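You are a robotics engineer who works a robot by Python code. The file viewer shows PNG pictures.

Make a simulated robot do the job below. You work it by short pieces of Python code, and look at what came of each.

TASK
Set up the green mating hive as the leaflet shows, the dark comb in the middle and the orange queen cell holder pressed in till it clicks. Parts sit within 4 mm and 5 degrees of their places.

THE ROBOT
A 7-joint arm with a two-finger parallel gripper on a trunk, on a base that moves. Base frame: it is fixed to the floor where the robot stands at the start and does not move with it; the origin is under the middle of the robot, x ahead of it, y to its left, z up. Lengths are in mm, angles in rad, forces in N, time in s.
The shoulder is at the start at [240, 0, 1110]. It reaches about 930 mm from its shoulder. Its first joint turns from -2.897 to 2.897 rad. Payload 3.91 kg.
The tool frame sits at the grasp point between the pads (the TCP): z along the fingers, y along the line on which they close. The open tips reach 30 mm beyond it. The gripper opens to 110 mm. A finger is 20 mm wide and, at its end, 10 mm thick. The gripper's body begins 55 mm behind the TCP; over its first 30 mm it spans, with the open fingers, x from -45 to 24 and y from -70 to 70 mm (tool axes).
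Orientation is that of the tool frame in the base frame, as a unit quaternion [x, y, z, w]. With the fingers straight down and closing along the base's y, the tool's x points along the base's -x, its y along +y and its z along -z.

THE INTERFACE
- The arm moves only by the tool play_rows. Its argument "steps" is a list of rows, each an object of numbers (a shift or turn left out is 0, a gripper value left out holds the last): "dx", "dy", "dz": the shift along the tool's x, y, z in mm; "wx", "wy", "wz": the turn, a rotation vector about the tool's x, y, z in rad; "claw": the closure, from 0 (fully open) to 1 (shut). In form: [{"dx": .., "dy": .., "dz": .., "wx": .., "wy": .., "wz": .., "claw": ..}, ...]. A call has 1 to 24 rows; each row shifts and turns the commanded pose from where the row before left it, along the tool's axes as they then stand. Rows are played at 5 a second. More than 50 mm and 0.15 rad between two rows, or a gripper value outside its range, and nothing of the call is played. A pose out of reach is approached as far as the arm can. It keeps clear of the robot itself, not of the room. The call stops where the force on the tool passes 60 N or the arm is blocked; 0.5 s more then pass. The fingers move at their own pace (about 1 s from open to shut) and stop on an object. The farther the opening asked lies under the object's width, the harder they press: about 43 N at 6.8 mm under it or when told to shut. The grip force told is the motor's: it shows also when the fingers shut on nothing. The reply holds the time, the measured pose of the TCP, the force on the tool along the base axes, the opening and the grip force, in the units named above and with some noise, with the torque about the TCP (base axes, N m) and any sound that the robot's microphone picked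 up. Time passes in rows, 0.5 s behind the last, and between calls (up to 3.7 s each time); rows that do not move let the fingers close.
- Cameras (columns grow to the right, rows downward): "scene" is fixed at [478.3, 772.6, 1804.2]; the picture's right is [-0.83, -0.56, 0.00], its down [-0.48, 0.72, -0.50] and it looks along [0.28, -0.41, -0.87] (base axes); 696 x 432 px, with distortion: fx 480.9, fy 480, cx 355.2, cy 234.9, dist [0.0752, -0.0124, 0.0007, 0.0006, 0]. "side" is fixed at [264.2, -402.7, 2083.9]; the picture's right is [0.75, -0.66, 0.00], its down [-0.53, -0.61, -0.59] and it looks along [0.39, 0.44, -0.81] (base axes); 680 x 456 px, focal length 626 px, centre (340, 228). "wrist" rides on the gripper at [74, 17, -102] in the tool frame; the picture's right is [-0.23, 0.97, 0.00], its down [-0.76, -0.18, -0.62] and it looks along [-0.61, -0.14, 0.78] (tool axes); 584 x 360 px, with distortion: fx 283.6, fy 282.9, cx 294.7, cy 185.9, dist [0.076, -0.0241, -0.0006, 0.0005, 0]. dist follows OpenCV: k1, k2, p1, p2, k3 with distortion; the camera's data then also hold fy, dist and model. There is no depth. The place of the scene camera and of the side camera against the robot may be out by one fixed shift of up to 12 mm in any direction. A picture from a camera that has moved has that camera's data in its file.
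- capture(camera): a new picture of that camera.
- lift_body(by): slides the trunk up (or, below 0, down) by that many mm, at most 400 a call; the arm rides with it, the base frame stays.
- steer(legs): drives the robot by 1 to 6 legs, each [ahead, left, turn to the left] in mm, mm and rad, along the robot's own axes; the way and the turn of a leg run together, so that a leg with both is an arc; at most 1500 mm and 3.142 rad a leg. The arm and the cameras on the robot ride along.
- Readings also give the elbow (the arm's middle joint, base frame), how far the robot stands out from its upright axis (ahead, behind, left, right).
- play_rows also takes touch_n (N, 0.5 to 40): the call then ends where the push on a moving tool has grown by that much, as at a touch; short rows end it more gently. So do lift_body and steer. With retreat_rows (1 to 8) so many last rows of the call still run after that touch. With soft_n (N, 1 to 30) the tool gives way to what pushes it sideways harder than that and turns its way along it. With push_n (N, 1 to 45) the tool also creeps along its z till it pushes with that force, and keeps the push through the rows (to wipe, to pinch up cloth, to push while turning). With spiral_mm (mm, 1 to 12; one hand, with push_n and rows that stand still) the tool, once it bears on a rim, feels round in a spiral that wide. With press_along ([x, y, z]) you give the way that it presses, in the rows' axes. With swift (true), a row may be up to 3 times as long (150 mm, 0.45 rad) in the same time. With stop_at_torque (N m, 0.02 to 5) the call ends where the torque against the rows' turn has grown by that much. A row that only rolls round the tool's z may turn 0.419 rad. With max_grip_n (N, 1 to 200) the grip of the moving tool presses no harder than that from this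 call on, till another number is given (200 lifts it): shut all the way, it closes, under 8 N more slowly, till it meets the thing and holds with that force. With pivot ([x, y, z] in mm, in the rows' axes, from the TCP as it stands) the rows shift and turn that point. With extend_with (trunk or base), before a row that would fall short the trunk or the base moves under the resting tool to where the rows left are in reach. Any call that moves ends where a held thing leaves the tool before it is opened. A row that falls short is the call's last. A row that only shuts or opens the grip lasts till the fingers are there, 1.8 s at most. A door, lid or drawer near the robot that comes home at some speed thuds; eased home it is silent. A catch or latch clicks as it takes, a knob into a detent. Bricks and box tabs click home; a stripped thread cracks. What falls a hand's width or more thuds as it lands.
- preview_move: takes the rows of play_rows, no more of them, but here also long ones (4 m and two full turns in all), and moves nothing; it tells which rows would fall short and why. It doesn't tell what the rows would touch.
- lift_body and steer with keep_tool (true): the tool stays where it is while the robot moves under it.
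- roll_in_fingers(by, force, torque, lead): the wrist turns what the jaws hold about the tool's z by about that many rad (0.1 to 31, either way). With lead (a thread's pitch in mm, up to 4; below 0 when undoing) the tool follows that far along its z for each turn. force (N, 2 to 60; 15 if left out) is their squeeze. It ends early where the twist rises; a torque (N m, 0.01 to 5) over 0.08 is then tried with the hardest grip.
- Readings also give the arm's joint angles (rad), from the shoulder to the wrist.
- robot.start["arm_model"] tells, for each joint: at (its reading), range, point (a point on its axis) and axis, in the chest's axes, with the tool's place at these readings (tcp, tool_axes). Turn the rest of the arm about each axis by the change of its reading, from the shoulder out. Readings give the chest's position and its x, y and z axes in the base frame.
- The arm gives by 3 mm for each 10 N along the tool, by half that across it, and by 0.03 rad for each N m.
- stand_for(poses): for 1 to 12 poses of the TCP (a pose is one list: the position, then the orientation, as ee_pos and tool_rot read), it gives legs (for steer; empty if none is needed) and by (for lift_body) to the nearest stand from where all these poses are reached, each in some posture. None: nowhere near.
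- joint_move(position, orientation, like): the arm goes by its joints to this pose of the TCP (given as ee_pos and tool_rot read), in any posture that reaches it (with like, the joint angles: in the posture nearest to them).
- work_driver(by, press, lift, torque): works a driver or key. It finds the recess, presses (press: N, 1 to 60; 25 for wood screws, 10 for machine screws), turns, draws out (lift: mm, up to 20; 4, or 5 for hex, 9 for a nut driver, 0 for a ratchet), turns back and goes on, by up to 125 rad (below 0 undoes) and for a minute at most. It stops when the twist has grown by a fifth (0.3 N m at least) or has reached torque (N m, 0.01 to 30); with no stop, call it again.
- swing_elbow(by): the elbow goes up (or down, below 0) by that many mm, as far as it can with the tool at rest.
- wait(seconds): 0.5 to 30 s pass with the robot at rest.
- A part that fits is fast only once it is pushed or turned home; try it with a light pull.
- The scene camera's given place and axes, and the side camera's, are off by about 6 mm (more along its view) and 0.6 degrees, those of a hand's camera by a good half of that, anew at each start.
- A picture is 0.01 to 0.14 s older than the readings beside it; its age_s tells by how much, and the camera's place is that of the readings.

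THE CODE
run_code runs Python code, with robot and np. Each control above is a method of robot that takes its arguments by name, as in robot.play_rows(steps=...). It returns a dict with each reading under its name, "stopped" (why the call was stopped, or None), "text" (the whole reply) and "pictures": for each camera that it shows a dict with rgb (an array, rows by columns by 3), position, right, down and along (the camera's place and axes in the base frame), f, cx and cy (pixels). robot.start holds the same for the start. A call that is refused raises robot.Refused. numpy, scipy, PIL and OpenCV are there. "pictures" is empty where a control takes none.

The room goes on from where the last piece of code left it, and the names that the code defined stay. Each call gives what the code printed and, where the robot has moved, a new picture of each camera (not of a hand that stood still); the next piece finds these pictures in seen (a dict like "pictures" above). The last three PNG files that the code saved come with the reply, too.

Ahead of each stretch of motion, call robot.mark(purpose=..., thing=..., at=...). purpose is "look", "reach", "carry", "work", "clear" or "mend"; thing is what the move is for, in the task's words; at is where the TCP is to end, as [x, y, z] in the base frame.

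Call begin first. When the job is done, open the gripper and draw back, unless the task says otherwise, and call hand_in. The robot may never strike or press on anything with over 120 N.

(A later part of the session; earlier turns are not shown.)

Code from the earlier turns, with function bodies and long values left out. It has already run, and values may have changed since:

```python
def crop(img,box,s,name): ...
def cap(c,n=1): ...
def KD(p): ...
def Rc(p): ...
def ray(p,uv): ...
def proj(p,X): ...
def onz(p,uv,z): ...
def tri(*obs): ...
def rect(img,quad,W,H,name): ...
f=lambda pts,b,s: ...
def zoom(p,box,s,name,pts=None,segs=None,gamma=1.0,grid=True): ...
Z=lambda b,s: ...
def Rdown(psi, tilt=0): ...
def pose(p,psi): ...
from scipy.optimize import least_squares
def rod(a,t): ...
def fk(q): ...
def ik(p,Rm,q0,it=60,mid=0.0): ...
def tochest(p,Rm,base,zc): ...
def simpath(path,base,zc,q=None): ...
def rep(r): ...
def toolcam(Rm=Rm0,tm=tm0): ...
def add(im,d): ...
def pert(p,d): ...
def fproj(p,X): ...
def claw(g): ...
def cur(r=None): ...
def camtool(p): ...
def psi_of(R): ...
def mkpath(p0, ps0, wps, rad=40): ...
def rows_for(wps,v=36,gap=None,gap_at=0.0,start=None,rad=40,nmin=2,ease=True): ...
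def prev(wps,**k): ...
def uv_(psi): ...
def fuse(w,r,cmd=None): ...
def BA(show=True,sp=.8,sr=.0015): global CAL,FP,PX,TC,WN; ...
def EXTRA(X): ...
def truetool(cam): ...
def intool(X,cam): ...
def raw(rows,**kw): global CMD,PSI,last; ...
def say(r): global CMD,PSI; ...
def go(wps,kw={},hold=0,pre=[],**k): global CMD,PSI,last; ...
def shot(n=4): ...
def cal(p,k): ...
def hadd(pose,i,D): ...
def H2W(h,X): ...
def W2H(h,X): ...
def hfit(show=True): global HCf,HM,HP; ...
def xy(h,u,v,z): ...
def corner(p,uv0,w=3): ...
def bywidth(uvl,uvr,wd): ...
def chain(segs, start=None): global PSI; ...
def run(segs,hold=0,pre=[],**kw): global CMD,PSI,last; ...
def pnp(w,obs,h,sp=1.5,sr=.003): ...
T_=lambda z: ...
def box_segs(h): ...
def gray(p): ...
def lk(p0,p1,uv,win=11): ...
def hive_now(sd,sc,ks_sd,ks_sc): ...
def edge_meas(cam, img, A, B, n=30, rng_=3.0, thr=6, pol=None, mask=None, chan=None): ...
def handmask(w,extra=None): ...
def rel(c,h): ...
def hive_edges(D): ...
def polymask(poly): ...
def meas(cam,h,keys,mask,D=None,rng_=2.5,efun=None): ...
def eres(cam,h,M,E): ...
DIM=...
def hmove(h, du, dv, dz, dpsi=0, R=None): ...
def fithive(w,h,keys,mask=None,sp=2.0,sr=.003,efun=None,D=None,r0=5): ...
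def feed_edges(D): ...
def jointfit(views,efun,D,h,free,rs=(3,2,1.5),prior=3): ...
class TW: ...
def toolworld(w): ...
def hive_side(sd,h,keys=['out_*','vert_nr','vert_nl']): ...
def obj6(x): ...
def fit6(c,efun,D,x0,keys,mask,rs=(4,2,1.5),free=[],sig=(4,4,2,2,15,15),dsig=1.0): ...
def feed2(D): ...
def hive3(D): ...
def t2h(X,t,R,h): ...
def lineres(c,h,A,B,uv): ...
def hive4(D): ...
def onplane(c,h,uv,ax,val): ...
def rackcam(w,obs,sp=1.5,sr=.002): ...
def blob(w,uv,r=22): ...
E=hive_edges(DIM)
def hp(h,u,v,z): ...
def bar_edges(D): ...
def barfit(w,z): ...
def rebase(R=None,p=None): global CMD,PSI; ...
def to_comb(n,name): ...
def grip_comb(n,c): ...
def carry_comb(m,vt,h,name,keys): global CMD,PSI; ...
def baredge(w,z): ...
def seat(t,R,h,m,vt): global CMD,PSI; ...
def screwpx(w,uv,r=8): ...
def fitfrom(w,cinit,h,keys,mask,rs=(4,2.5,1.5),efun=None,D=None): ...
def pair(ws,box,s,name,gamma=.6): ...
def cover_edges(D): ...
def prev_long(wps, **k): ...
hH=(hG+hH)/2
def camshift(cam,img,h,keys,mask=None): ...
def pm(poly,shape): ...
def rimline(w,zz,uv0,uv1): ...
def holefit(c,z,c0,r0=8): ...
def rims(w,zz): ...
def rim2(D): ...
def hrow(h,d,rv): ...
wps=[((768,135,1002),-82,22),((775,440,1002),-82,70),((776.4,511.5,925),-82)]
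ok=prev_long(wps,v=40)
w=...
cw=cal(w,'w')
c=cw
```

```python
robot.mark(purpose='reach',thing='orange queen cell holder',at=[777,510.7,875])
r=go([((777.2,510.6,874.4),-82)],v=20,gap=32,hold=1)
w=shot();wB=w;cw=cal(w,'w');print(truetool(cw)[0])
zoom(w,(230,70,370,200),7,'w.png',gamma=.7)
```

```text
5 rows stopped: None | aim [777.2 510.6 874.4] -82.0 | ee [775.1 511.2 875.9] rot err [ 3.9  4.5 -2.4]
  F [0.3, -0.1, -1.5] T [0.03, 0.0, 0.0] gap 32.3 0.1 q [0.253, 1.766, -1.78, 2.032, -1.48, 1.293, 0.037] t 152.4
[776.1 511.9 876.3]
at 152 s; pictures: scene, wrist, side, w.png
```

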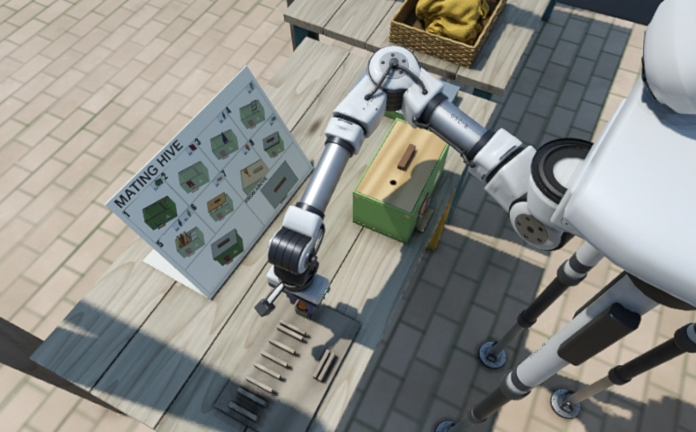

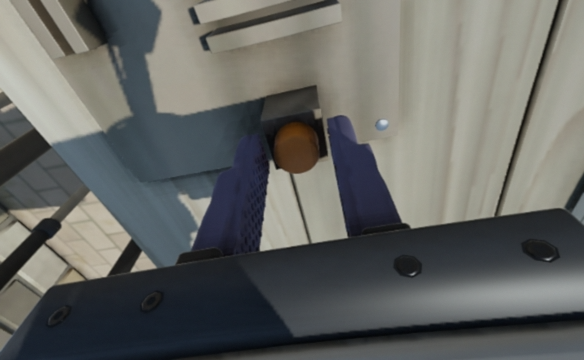

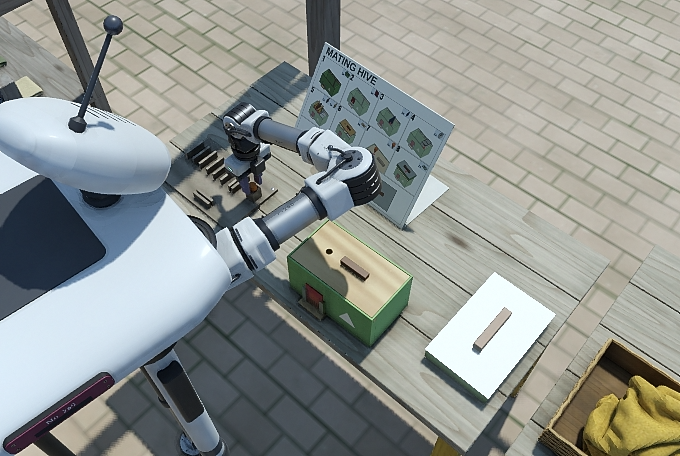

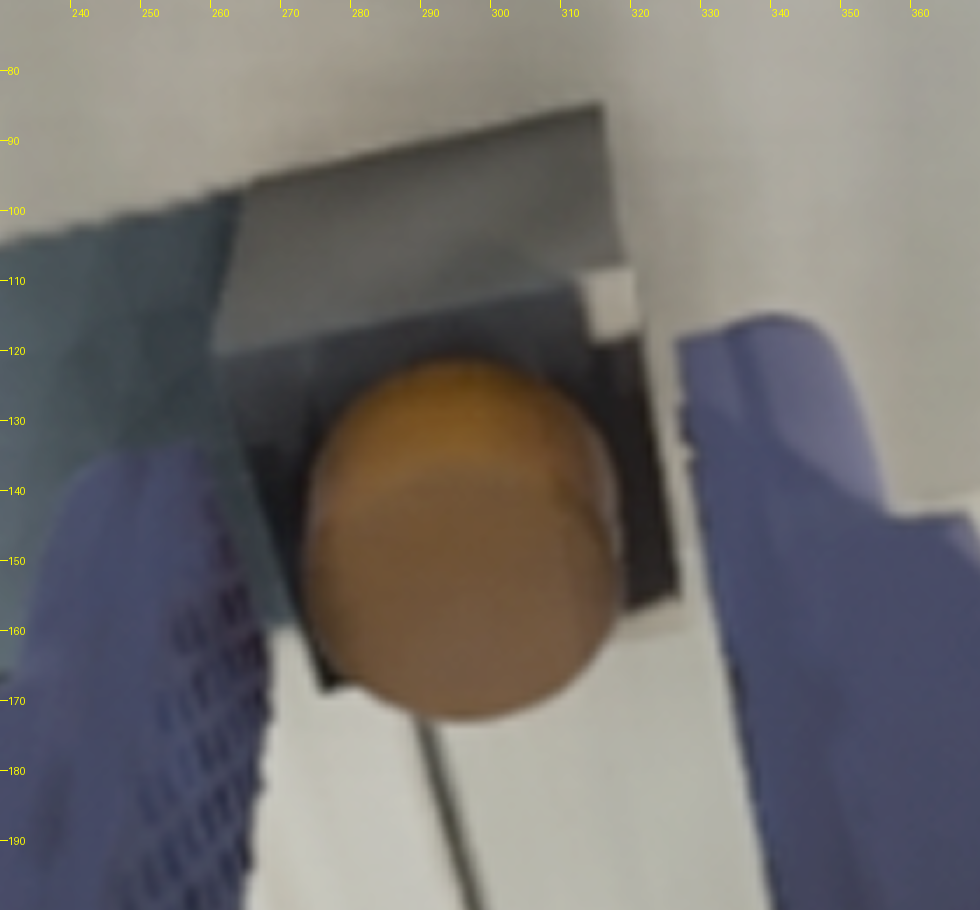

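```python
ct=toolworld(wB)
Zz=Z((230,70),7)
for z in(-31,-33,-35):
    T=np.array([onz(ct,Zz(*u),z) for u in((212,355),(633,265),(682,597),(323,695))]);print(z,T.round(1).tolist(),T.mean(0),np.linalg.norm(T-np.roll(T,1,0),axis=1))
for z in(-17,-19,-21,-23):
    T=np.array([onz(ct,Zz(*u),z) for u in((302,590),(626,590),(465,462),(465,722))]);print(z,T.round(1).tolist(),T.mean(0),np.linalg.norm(T[0]-T[1]),np.linalg.norm(T[2]-T[3]))
for z in(-31,-33,-35):print(onz(ct,Zz(465,358),z))
print('tip',[onz(ct,Zz(678,340),z) for z in(-28,-30)])
```

```text
-31 [[-14.6, -14.6, -31.0], [-14.3, 15.0, -31.0], [12.5, 14.1, -31.0], [14.9, -14.8, -31.0]] [ -0.4  -0.1 -31. ] [29.5 29.6 26.8 29. ]
-33 [[-13.7, -15.0, -33.0], [-13.4, 15.0, -33.0], [13.7, 14.0, -33.0], [16.2, -15.3, -33.0]] [  0.7  -0.3 -33. ] [30.  30.  27.2 29.5]
-35 [[-12.9, -15.5, -35.0], [-12.5, 15.0, -35.0], [15.0, 14.0, -35.0], [17.6, -15.8, -35.0]] [  1.8  -0.6 -35. ] [30.4 30.5 27.6 29.9]
-17 [[-3.0, -10.6, -17.0], [2.0, 10.6, -17.0], [-9.9, 2.3, -17.0], [10.2, -2.4, -17.0]] [ -0.2  -0.  -17. ] 21.822612856840326 20.604186253313227
-19 [[-1.8, -11.1, -19.0], [3.3, 10.5, -19.0], [-8.8, 2.0, -19.0], [11.6, -2.7, -19.0]] [  1.1  -0.3 -19. ] 22.204386789827932 20.96464452077824
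-21 [[-0.7, -11.5, -21.0], [4.5, 10.5, -21.0], [-7.8, 1.8, -21.0], [13.0, -3.0, -21.0]] [  2.3  -0.6 -21. ] 22.586160722815528 21.32510278824326
-23 [[0.5, -12.0, -23.0], [5.8, 10.4, -23.0], [-6.7, 1.6, -23.0], [14.4, -3.3, -23.0]] [  3.5  -0.8 -23. ] 22.96793465580313 21.685561055708288
[-10.4   2.5 -31. ]
[ -9.4   2.3 -33. ]
[ -8.5   2.1 -35. ]
tip [array([ -9.7,  17. , -28. ]), array([ -8.7,  17.1, -30. ])]
at 152 s; pictures: none, as the robot has not moved
```

```python
r=raw([{'claw':claw(12)}],max_grip_n=200)
w=shot();wC=w
if 17<r['finger_gap']<24:
    robot.mark(purpose='carry',thing='orange queen cell holder',at=[760,192,1008])
    r=go([((777.2,510.6,945),-82,25),((768,370,1022),-82,60),((760.6,215,1022),-82,15),((760.3,192,1008),-82)],v=34,hold=1)
    w=shot();wD=w
    pair([wC,wD],(230,40,370,200),5,'w.png',gamma=.7)
    sd=cap('side',8);sc=cap('scene',8)
    zoom(sd,(290,200,370,280),12,'sd.png');zoom(sc,(355,130,435,210),12,'sc.png')
```

```text
stopped: None | aim [777.2 510.6 874.4] -82.0 | ee [775.1 511.2 875.9] rot err [ 3.9  4.5 -2.4]
  F [-0.2, 0.6, -0.3] T [0.03, 0.02, 0.0] gap 20.5 34.7 q [0.253, 1.766, -1.78, 2.032, -1.48, 1.292, 0.037] t 153.1
  > mean force: [-0.07, 0.06, 0.0]
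15 rows stopped: None | aim [ 760.3  192.  1008. ] -82.0 | ee [ 759.7  190.9 1008.2] rot err [ 3.9  4.5 -2.4]
  F [-0.3, 0.1, -0.6] T [0.0, 0.03, -0.02] gap 20.5 34.9 q [1.328, 1.754, -1.299, 2.4, -1.241, 1.613, -0.607] t 156.4
at 156 s; pictures: scene, wrist, side, w.png, sd.png, sc.png
```

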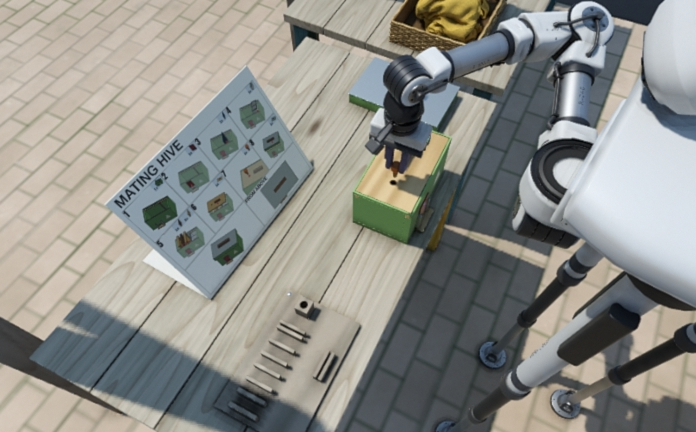

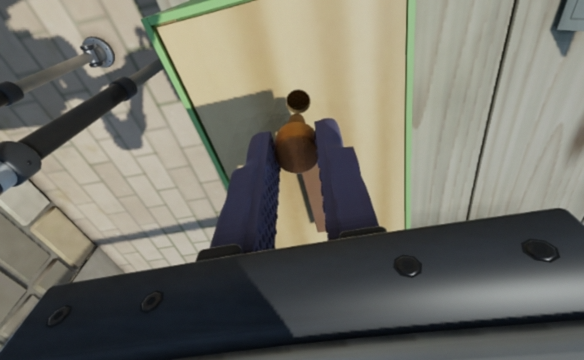

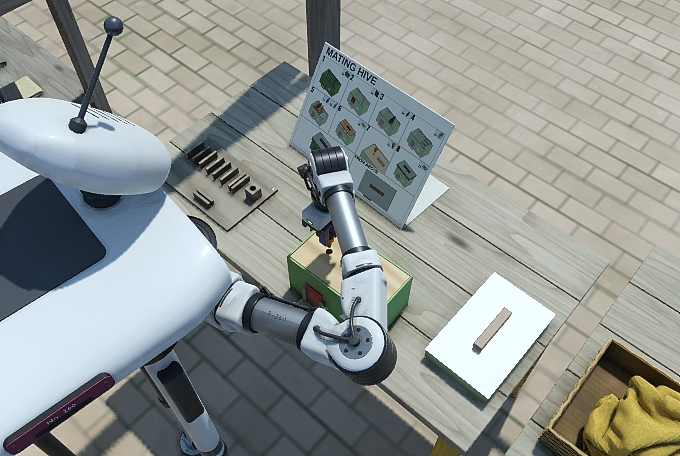

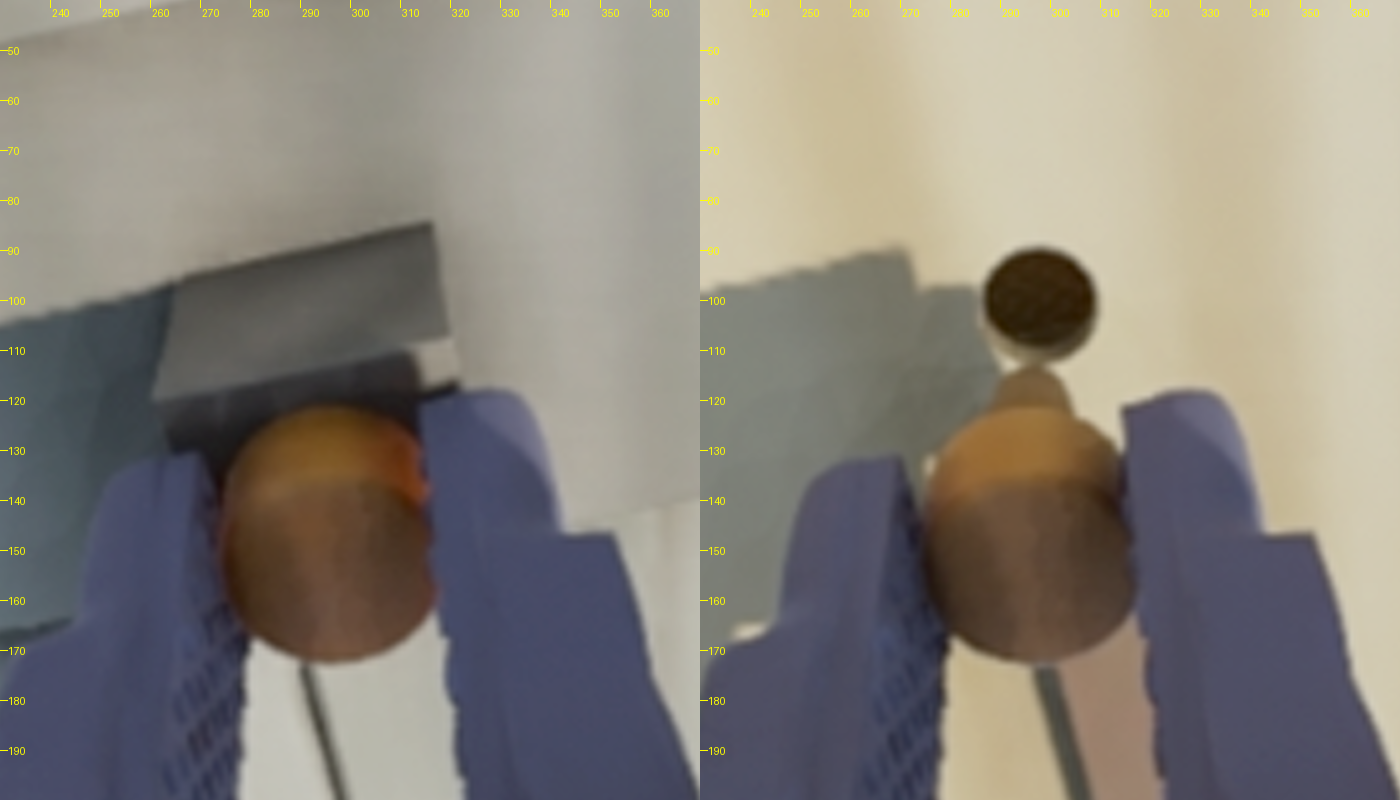

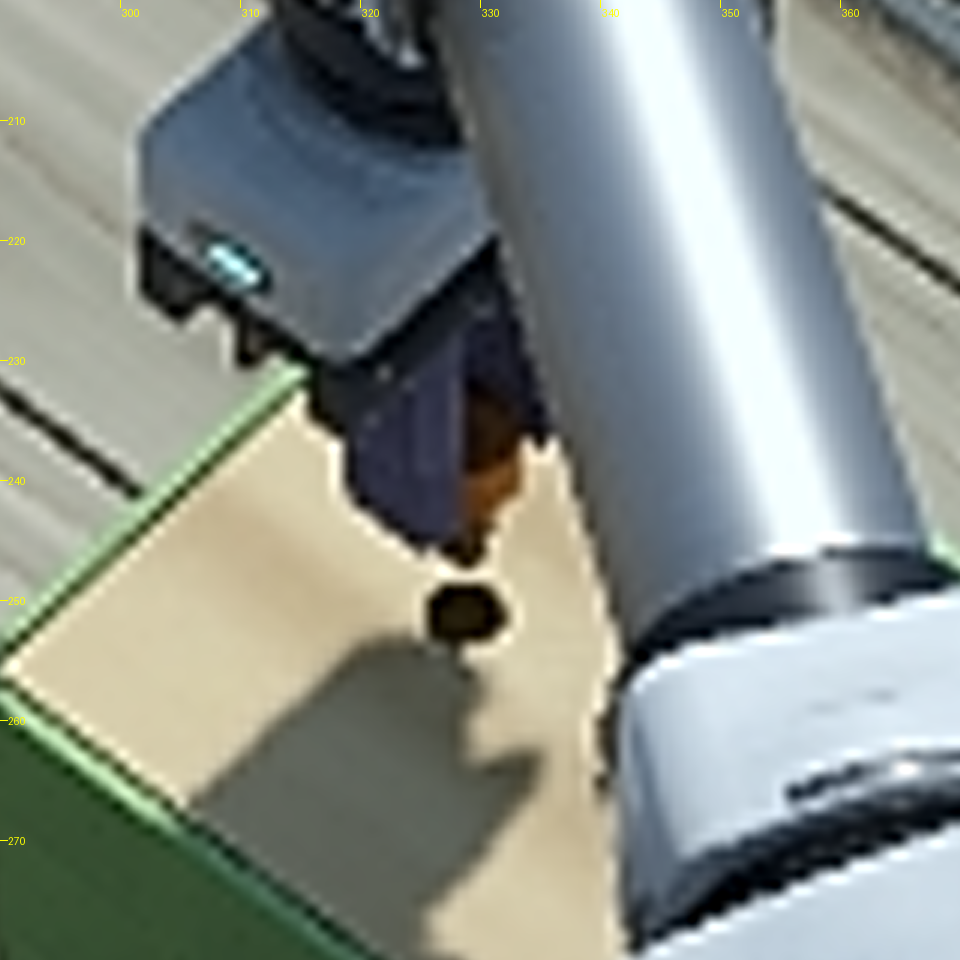

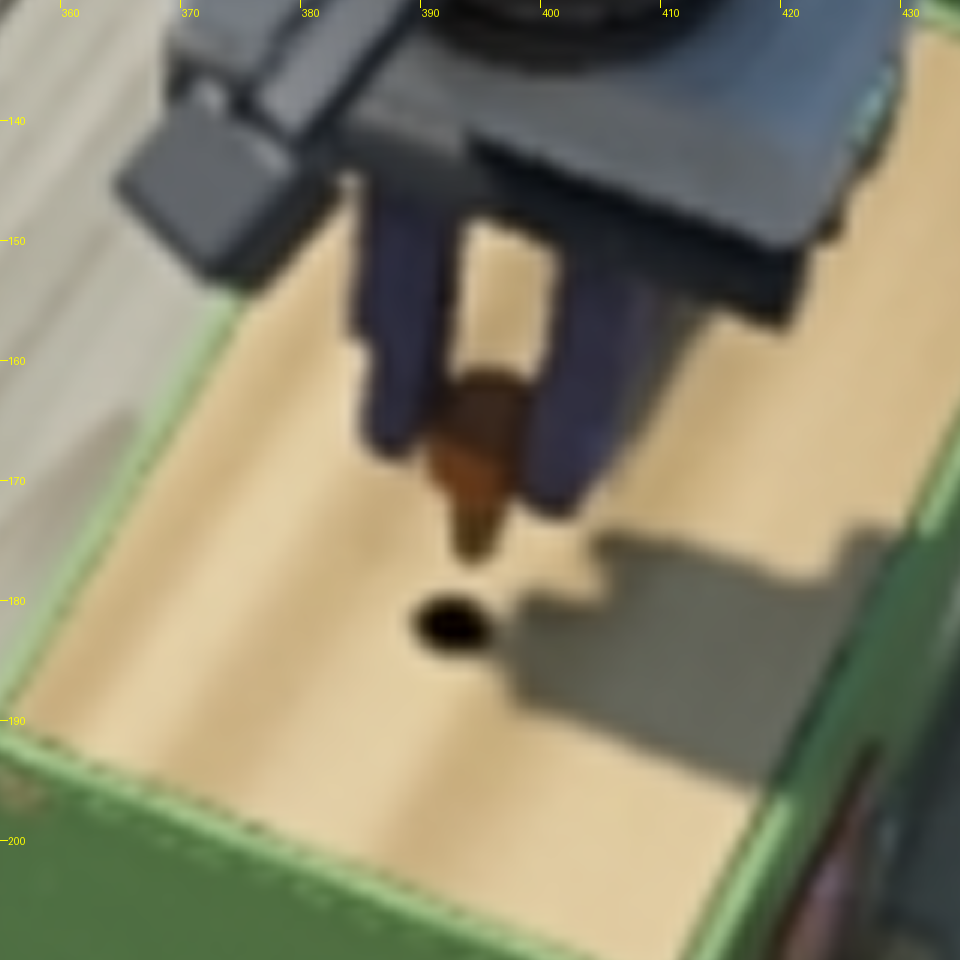

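```python
print(list(E.keys()));print(DIM)
ct=toolworld(wD)
for z in(-77,-79,-81):
    x,Pq=holefit(ct,z,onz(ct,(297.7,101),z)[:2]);print(z,x,np.std(np.linalg.norm(Pq-x[:2],axis=1)).round(2),len(Pq))
zoom(wD,(265,80,330,180),10,'w.png',gamma=.8)
```

```text
['out_f', 'rim_f', 'ledge_f', 'ledgeb_f', 'notch0l_f', 'notch0r_f', 'nfloor0_f', 'blk0_f', 'notch1l_f', 'notch1r_f', 'nfloor1_f', 'blk1_f', 'notch2l_f', 'notch2r_f', 'nfloor2_f', 'blk2_f', 'out_n', 'rim_n', 'ledge_n', 'ledgeb_n', 'notch0l_n', 'notch0r_n', 'nfloor0_n', 'blk0_n', 'notch1l_n', 'notch1r_n', 'nfloor1_n', 'blk1_n', 'notch2l_n', 'notch2r_n', 'nfloor2_n', 'blk2_n', 'out_l', 'rim_l', 'ledge_l', 'vert_nl', 'vert_fl', 'out_r', 'rim_r', 'ledge_r', 'vert_nr', 'vert_fr', 'floor_f']
{'a': np.float64(69.79108927571701), 'b': np.float64(120.03594195630332), 'ar': np.float64(66.15018615075522), 'br': np.float64(116.08304384373297), 'ai': np.float64(54.41563973532943), 'bi': np.float64(104.05409891189639), 'zl': np.float64(-6.684614806279364), 'n0': np.float64(1.9263732212072224), 'pitch': np.float64(37.69035562608661), 'nw': np.float64(21.353465766458186), 'zn': np.float64(-16.514106424263918), 'zf': np.float64(-122.62562287245875), 'H': np.float64(-127.23961535095603)}
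-77 [-1.8  1.8  7.3] 0.49 38
-79 [-1.   1.7  7.4] 0.54 38
-81 [-0.3  1.6  7.4] 0.58 39
at 156 s; pictures: w.png
```

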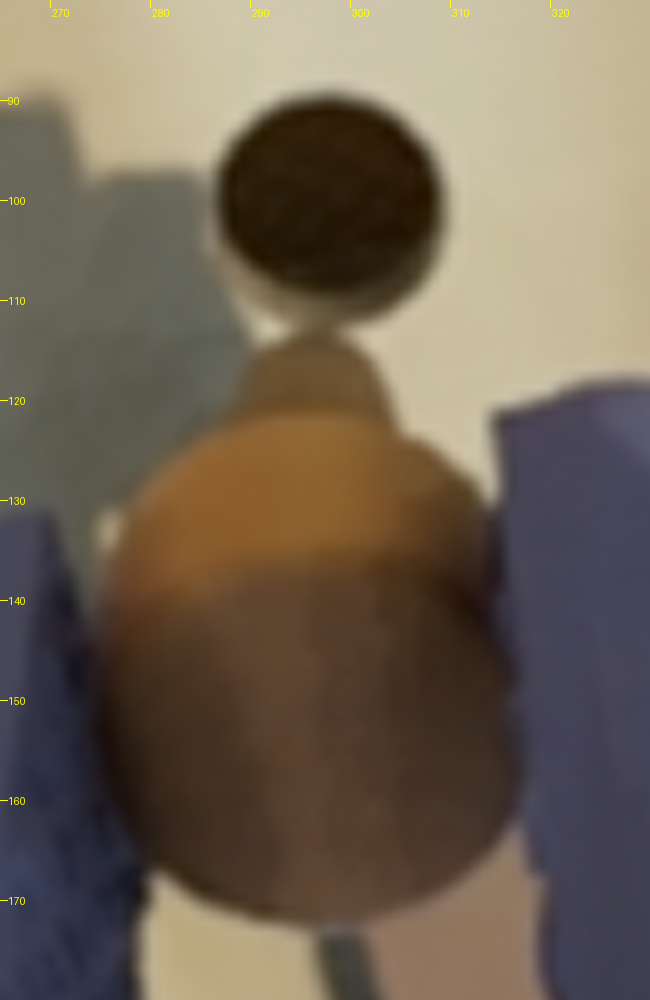

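```python
c=fithive(wD,hH,['out_f','out_n','out_l','rim_f','rim_n','rim_l'],handmask(wD))
t,R=rel(c,hH)
pts=[(297.7,89.2),(309.4,100.5),(286.2,100.5),(297.5,112.6),(306,92.5),(289.5,92.8),(305.8,109.3),(289.5,109.3)]
for zc in(-1,-1.7):
    Pq=np.array([W2H(hH,onz(c,u,hH[2]+zc))[:2] for u in pts]);s=least_squares(lambda x:np.linalg.norm(Pq-x[:2],axis=1)-x[2],[0,58,8]);print(zc,s.x,s.fun.round(2))
    print('  in tool',intool(H2W(hH,np.r_[s.x[:2],zc]),c))
ct=toolworld(wD)
for z in(-18,-19,-20):
    Pq=np.array([onz(ct,u,z)[:2] for u in((298,172.5),(279.5,166),(316.3,163),(297,135.3),(284,138.2),(310,137.2),(289,171),(307,170.5))]);s=least_squares(lambda x:np.linalg.norm(Pq-x[:2],axis=1)-x[2],[0,0,11]);print(z,s.x,s.fun.round(2))
for z in(-32,-33,-34):
    Pq=np.array([onz(ct,u,z)[:2] for u in((296,121),(287,123),(305,123),(279,129),(313,128.8))]);s=least_squares(lambda x:np.linalg.norm(Pq-x[:2],axis=1)-11,[0,0]);print(z,s.x,s.fun.round(2))
for z in(-56,-60,-64):print(z,onz(ct,(296.7,113),z),onz(ct,(296.5,119),z))
```

```text
fit 72 med 0.06 [-0.7 -1.7  3.1 -1.7 -1.7  4. ] {}
tool in hive [ 0.2 58.2 77.8] yaw -89.99 tilt [-4.8  6.5]
-1 [ 1.3 59.8  7.5] [ 0.1 -0.1 -0.1  0.1  0.  -0.  -0.   0.1]
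  in tool [ 1.1  1.5 78.8]
-1.7 [ 1.3 59.5  7.5] [ 0.1 -0.1 -0.1  0.1  0.  -0.  -0.   0.1]
  in tool [ 0.9  1.5 79.5]
-18 [ 0.3  0.2 10.6] [-0.   0.3 -0.  -0.4  0.   0.3 -0.2 -0. ]
-19 [ 0.9  0.1 10.7] [-0.   0.3 -0.  -0.4  0.   0.3 -0.2 -0. ]
-20 [ 1.5 -0.  10.8] [-0.   0.3 -0.  -0.4  0.   0.3 -0.2 -0. ]
-32 [ 0.8 -0.3] [ 0.1  0.  -0.  -0.1 -0.1]
-33 [ 1.3 -0.4] [ 0.1  0.  -0.  -0.1 -0.1]
-34 [ 1.7 -0.5] [ 0.1 -0.  -0.  -0.  -0. ]
-56 [ -3.5   1.2 -56. ] [  0.    0.3 -56. ]
-60 [ -1.8   0.8 -60. ] [  1.8  -0.1 -60. ]
-64 [ -0.1   0.5 -64. ] [  3.7  -0.5 -64. ]
at 156 s; pictures: none, as the robot has not moved
```

```python
robot.mark(purpose='carry',thing='orange queen cell holder',at=[761,194,980])
r=raw([hmove(hH,1.0,1.6,-7),hmove(hH,.5,.8,-9),hmove(hH,0,0,-8),hmove(hH,0,0,-4),{'dx':0.0}])
w=shot();wE=w
c=fithive(w,hH,['out_f','out_n','out_l','rim_f','rim_n','rim_l'],handmask(w))
t,R=rel(c,hH);print('holder',W2H(hH,t+R.apply([-1.2,-.3,33])))
zoom(w,(255,80,340,180),9,'w.png',gamma=.8)
```

```text
stopped: None | aim [761.4 194.6 980. ] -82.0 | ee [761.3 193.9 979.7] rot err [ 3.9  4.5 -2.4]
  F [0.2, -0.9, 1.1] T [-0.01, 0.05, -0.01] gap 20.5 35.3 q [1.314, 1.728, -1.382, 2.419, -1.319, 1.574, -0.59] t 157.6
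fit 79 med 0.12 [-0.3 -1.   3.3 -1.6  0.8  0.9] {'out_f': -1.0, 'out_l': 1.6}
tool in hive [ 2.6 60.8 49. ] yaw -90.16 tilt [-4.3  6.9]
holder [ 2.1 59.8 16. ]
at 158 s; pictures: scene, wrist, side, w.png
```

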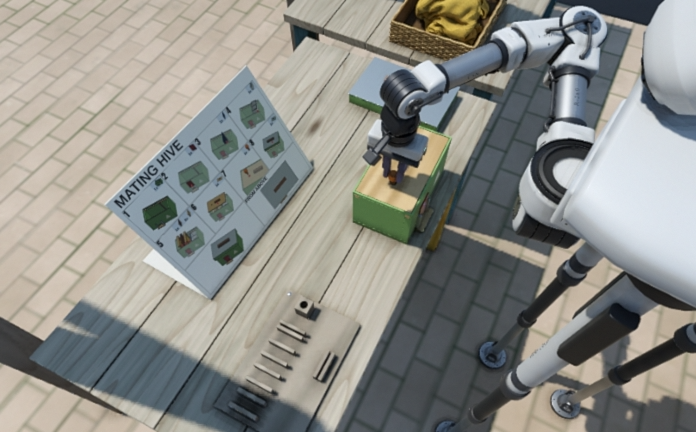

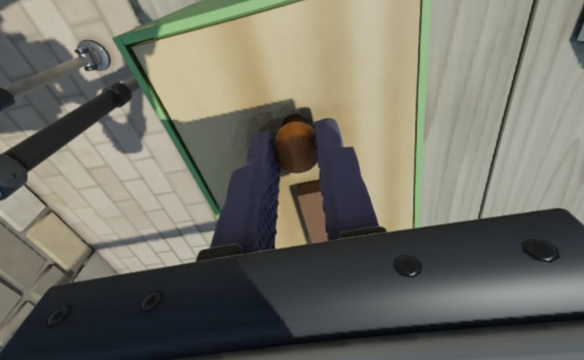

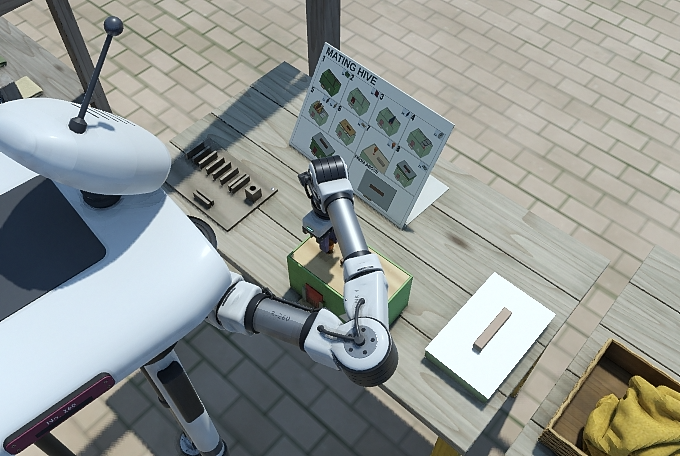

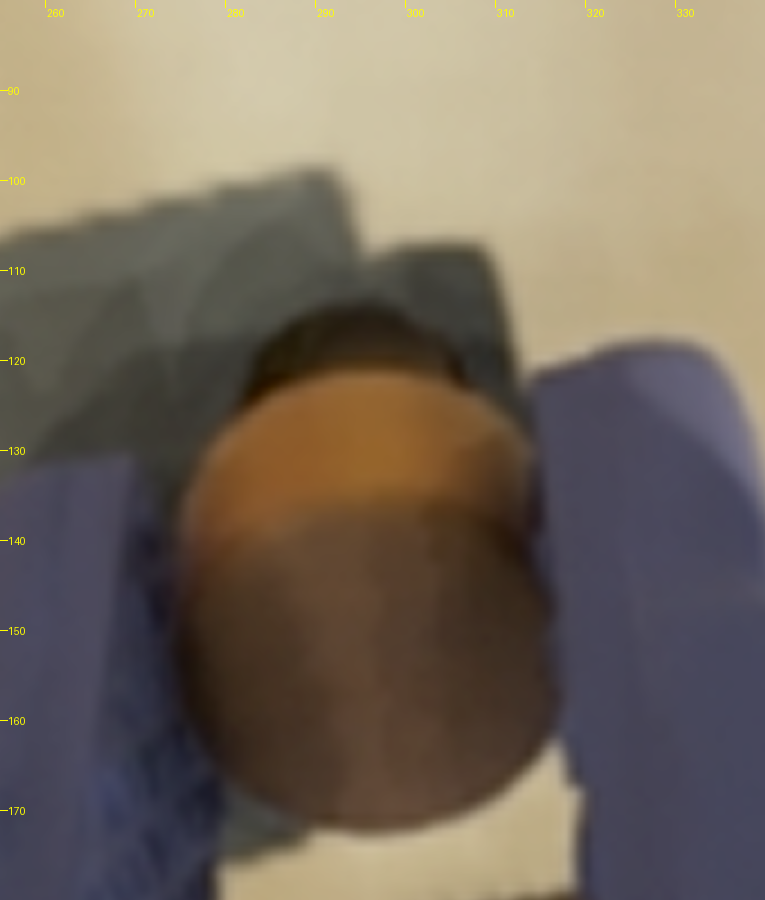

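```python
ct=toolworld(wE)
Zz=Z((255,80),9)
for z in(-49.5,-50.5,-51.5):
    Pq=np.array([onz(ct,Zz(*u),z)[:2] for u in((355,300),(300,314),(265,345),(245,385),(410,314),(445,343),(463,378))]);s=least_squares(lambda x:np.linalg.norm(Pq-x[:2],axis=1)-7.5,[0,0]);print(z,s.x,s.fun.round(2))
```

```text
-49.5 [ 1.1 -1.2] [ 0.2  0.1 -0.1 -0.3  0.1 -0.1 -0.3]
-50.5 [ 1.5 -1.3] [ 0.2  0.1 -0.1 -0.3  0.1 -0.1 -0.3]
-51.5 [ 1.9 -1.4] [ 0.2  0.1 -0.1 -0.3  0.1 -0.1 -0.3]
at 158 s; pictures: none, as the robot has not moved
```

```python
robot.mark(purpose='work',thing='orange queen cell holder',at=[760.5,194,962.5])
r=raw([hmove(hH,-.8,-.1,-4),hmove(hH,0,0,-4)]+[hmove(hH,0,0,-2.4) for _ in range(5)]+[{'dx':0.0}]*2,touch_n=5)
w=shot();wF=w
c=fithive(w,hH,['out_f','out_n','out_l','rim_f','rim_n','rim_l'],handmask(w))
t,R=rel(c,hH);print('holder',W2H(hH,t+R.apply([-1.2,-.3,33])))
zoom(w,(255,80,340,180),9,'w.png',gamma=.6)
```

```text
stopped: None | aim [760.7 194.4 960. ] -82.0 | ee [760.  191.9 960.7] rot err [ 5.4  3.2 -2.4]
  F [-0.6, -0.9, 1.4] T [-0.02, -0.03, 0.05] gap 20.5 35.4 q [1.314, 1.707, -1.436, 2.433, -1.375, 1.55, -0.583] t 159.6
  > mean force: [-0.78, -0.74, 0.78]
  > heard: snap
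fit 89 med 0.27 [ 0.3 -1.3  3.7 -1.3  0.9  0.9] {'out_f': -1.0, 'rim_l': -0.6}
tool in hive [ 1.3 59.3 29.5] yaw -90.21 tilt [-3.7  7.5]
holder [ 0.8 58.4 -3.5]
at 160 s; pictures: scene, wrist, side, w.png
```

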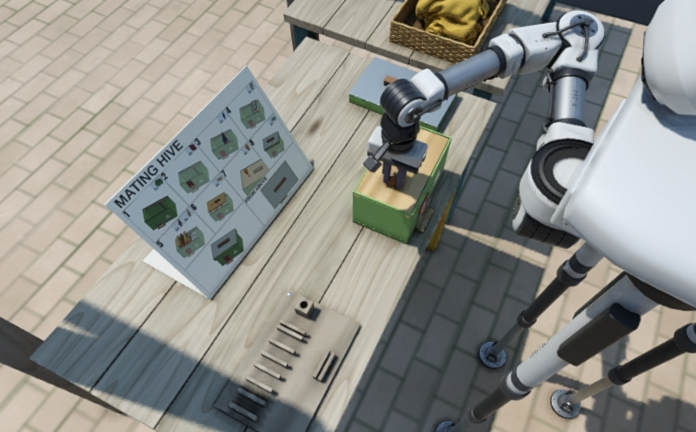

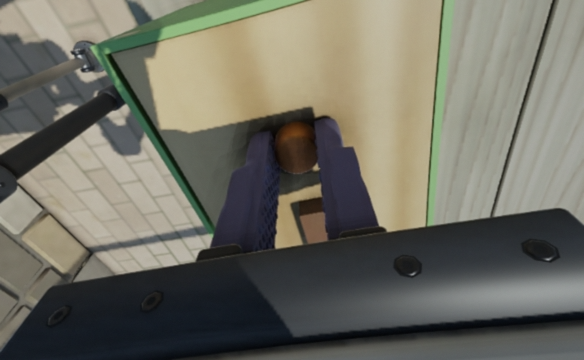

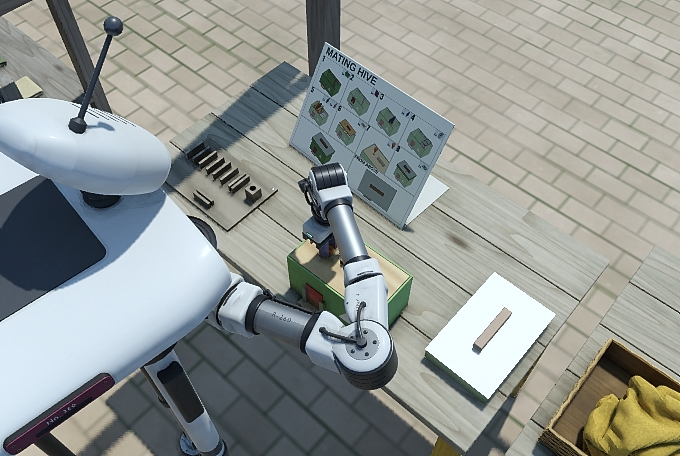

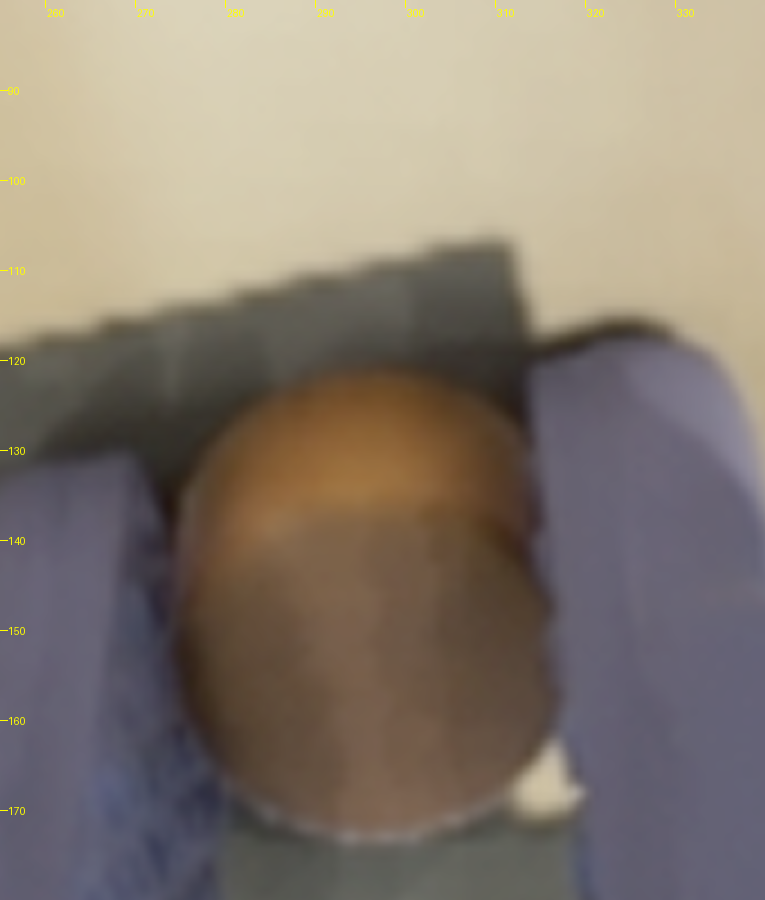

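```python
robot.mark(purpose='work',thing='orange queen cell holder',at=[760.3,192.5,963])
r=raw([hmove(hH,0,0,1.5),hmove(hH,0,0,1.5)]+[{'dx':0.0}]*3)
w=shot();wG=w
c=fithive(w,hH,['out_f','out_n','out_l','rim_f','rim_n','rim_l'],handmask(w))
t,R=rel(c,hH)
pair([wF,wG],(80,20,200,140),6,'a.png',gamma=.7)
pair([wF,wG],(260,95,350,250),6,'b.png',gamma=.7)
```

```text
stopped: None | aim [760.7 194.4 963. ] -82.0 | ee [760.5 193.3 963.3] rot err [ 5.4  3.2 -2.4]
  F [-0.1, -0.3, -1.0] T [0.05, 0.01, 0.02] gap 20.5 35.2 q [1.316, 1.709, -1.429, 2.431, -1.367, 1.552, -0.585] t 160.7
  > mean force: [-0.08, -0.04, -1.06]
fit 93 med 0.44 [-0.9 -1.   4.6  0.3 -1.9  1.6] {'out_n': 0.7, 'rim_n': -1.3}
tool in hive [ 0.7 59.5 31.5] yaw -90.11 tilt [-2.1  6.3]
at 161 s; pictures: scene, wrist, side, a.png, t.png, b.png
```

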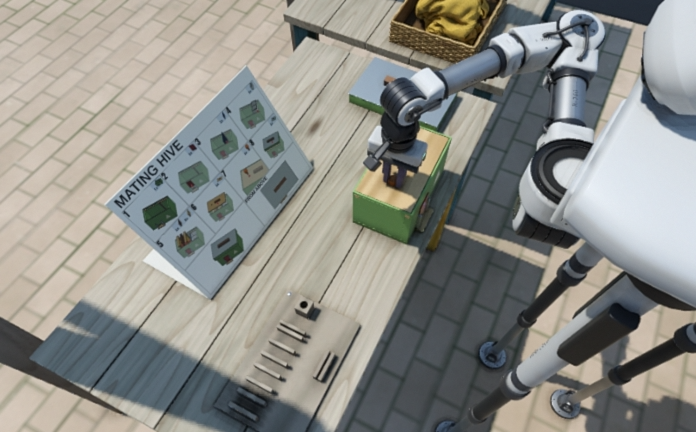

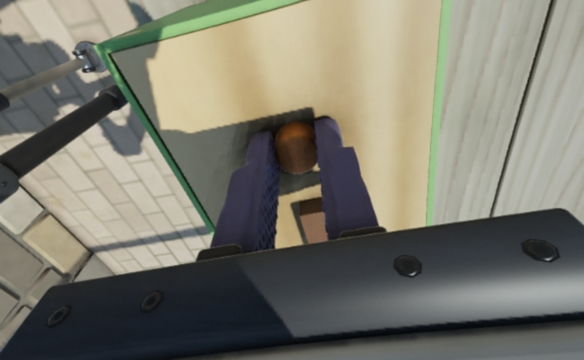

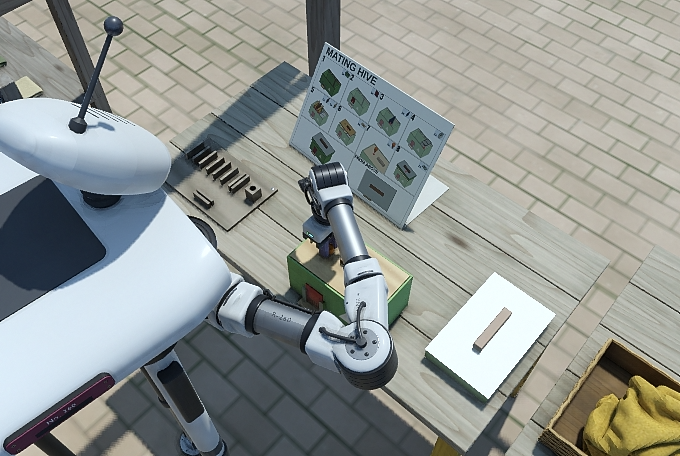

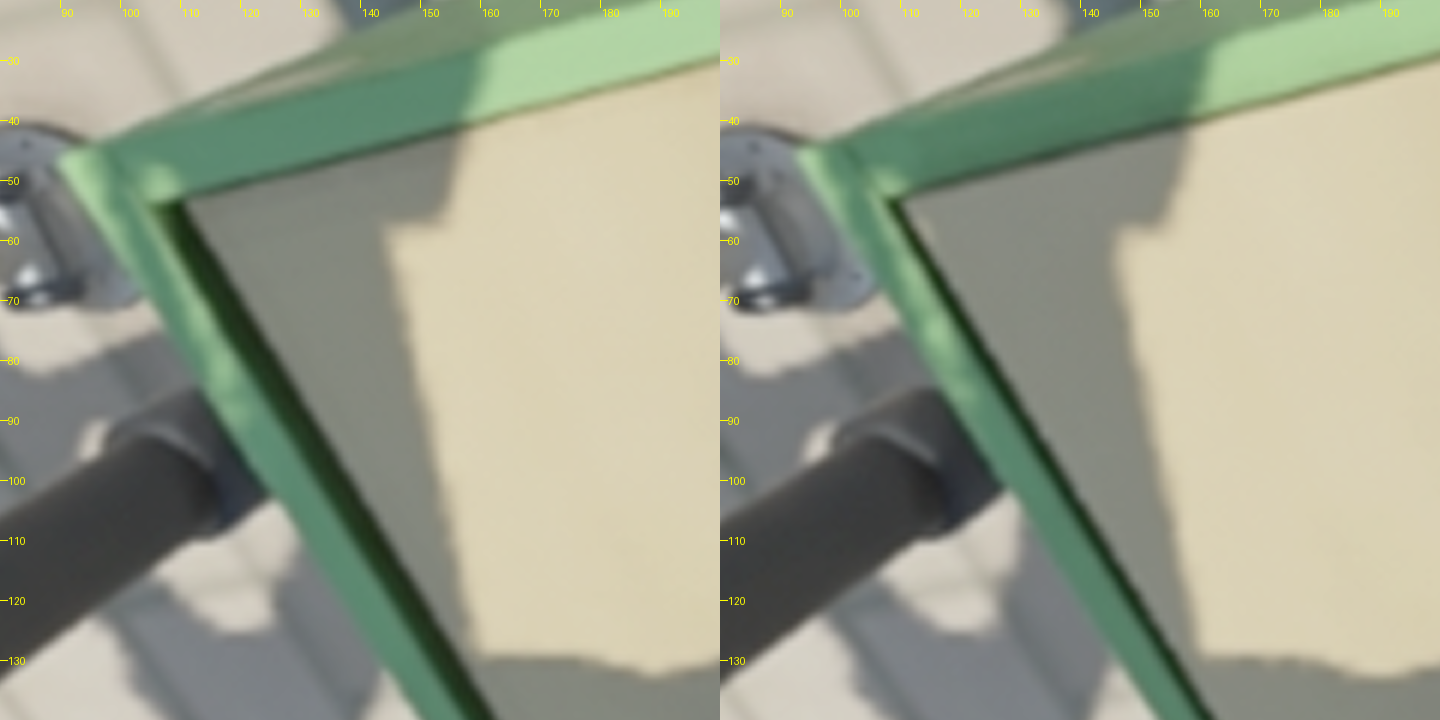

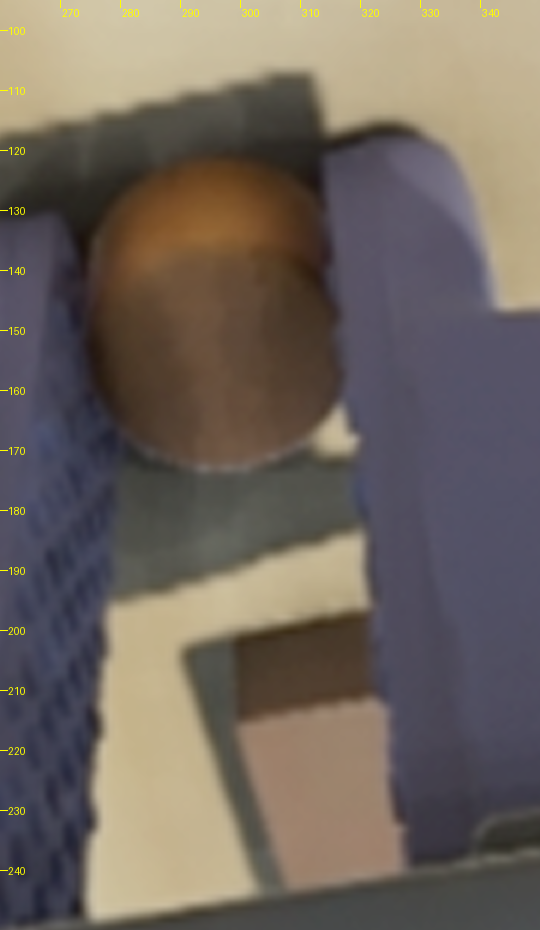

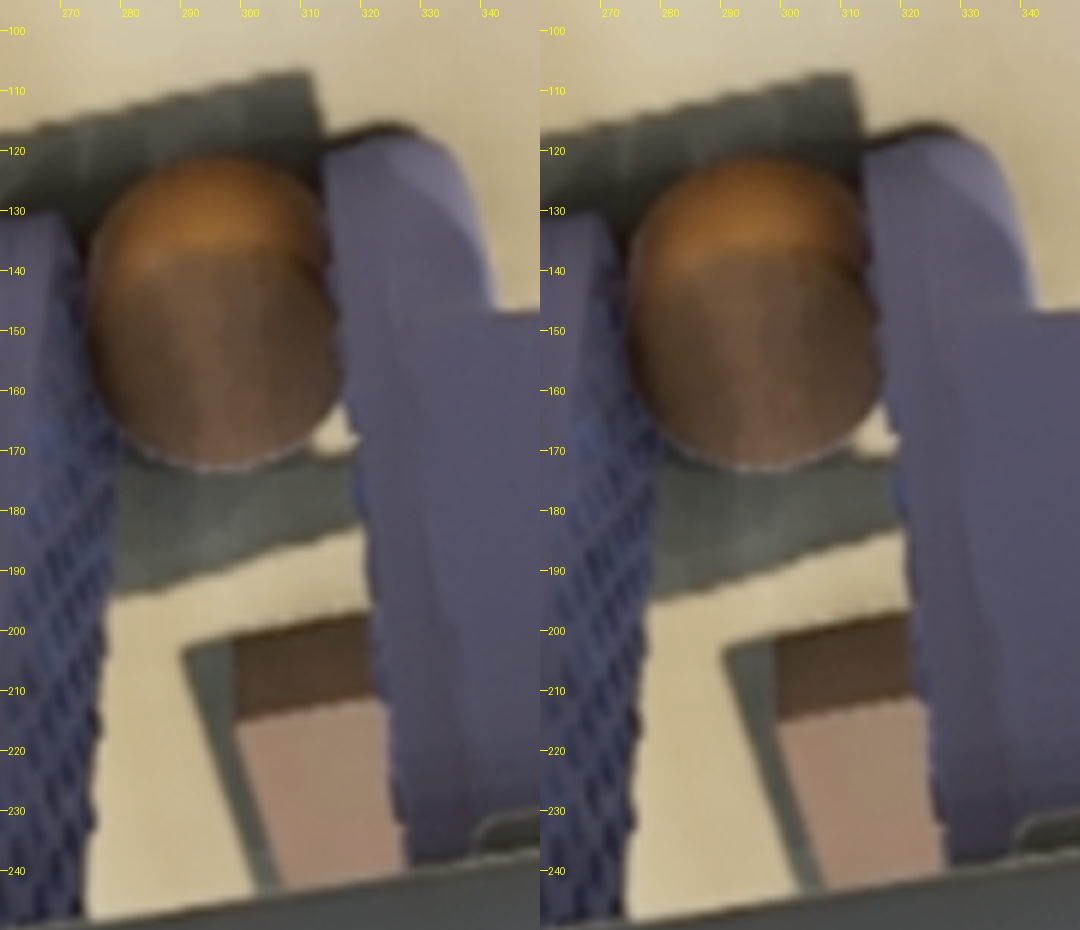

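```python
robot.mark(purpose='work',thing='orange queen cell holder',at=[760.3,192.5,960])
r=raw([hmove(hH,0,0,-2),hmove(hH,0,0,-2),hmove(hH,0,0,-1.5)]+[{'dx':0.0}]*2)
w=shot();wH=w
c=fithive(w,hH,['out_f','out_n','out_l','rim_f','rim_n','rim_l'],handmask(w))
t,R=rel(c,hH)
pair([wF,wH],(80,20,200,140),6,'a.png',gamma=.7)
print({k:v.round(1).tolist() for k,v in PX.items() if k.startswith(('roof','rh'))})
```

```text
stopped: None | aim [760.7 194.4 957.5] -82.0 | ee [760.1 193.5 960.5] rot err [ 4.1  1.7 -2.4]
  F [-0.3, -0.3, 7.9] T [-0.01, -0.01, -0.01] gap 20.5 35.0 q [1.314, 1.707, -1.438, 2.433, -1.377, 1.55, -0.583] t 161.8
  > mean force: [-0.2, -0.41, 7.98]
fit 89 med 0.26 [-0.6 -0.7  4.2 -1.8  1.6  0.9] {'out_f': -0.9, 'rim_l': -0.6}
tool in hive [ 1.3 59.4 29.4] yaw -90.24 tilt [-2.7  7. ]
{'rh_fl': [988.8, -139.8, 854.2], 'rh_fr': [989.9, -159.4, 854.8], 'rh_nl': [871.6, -151.7, 854.2], 'rh_nr': [872.3, -170.4, 856.8], 'roof_fl': [1054.1, -59.4, 834.6], 'roof_fr': [1071.3, -223.9, 834.5], 'roof_nl': [789.5, -89.0, 834.7], 'roof_nr': [808.1, -252.7, 834.6]}
at 162 s; pictures: scene, wrist, side, t.png, a.png
```

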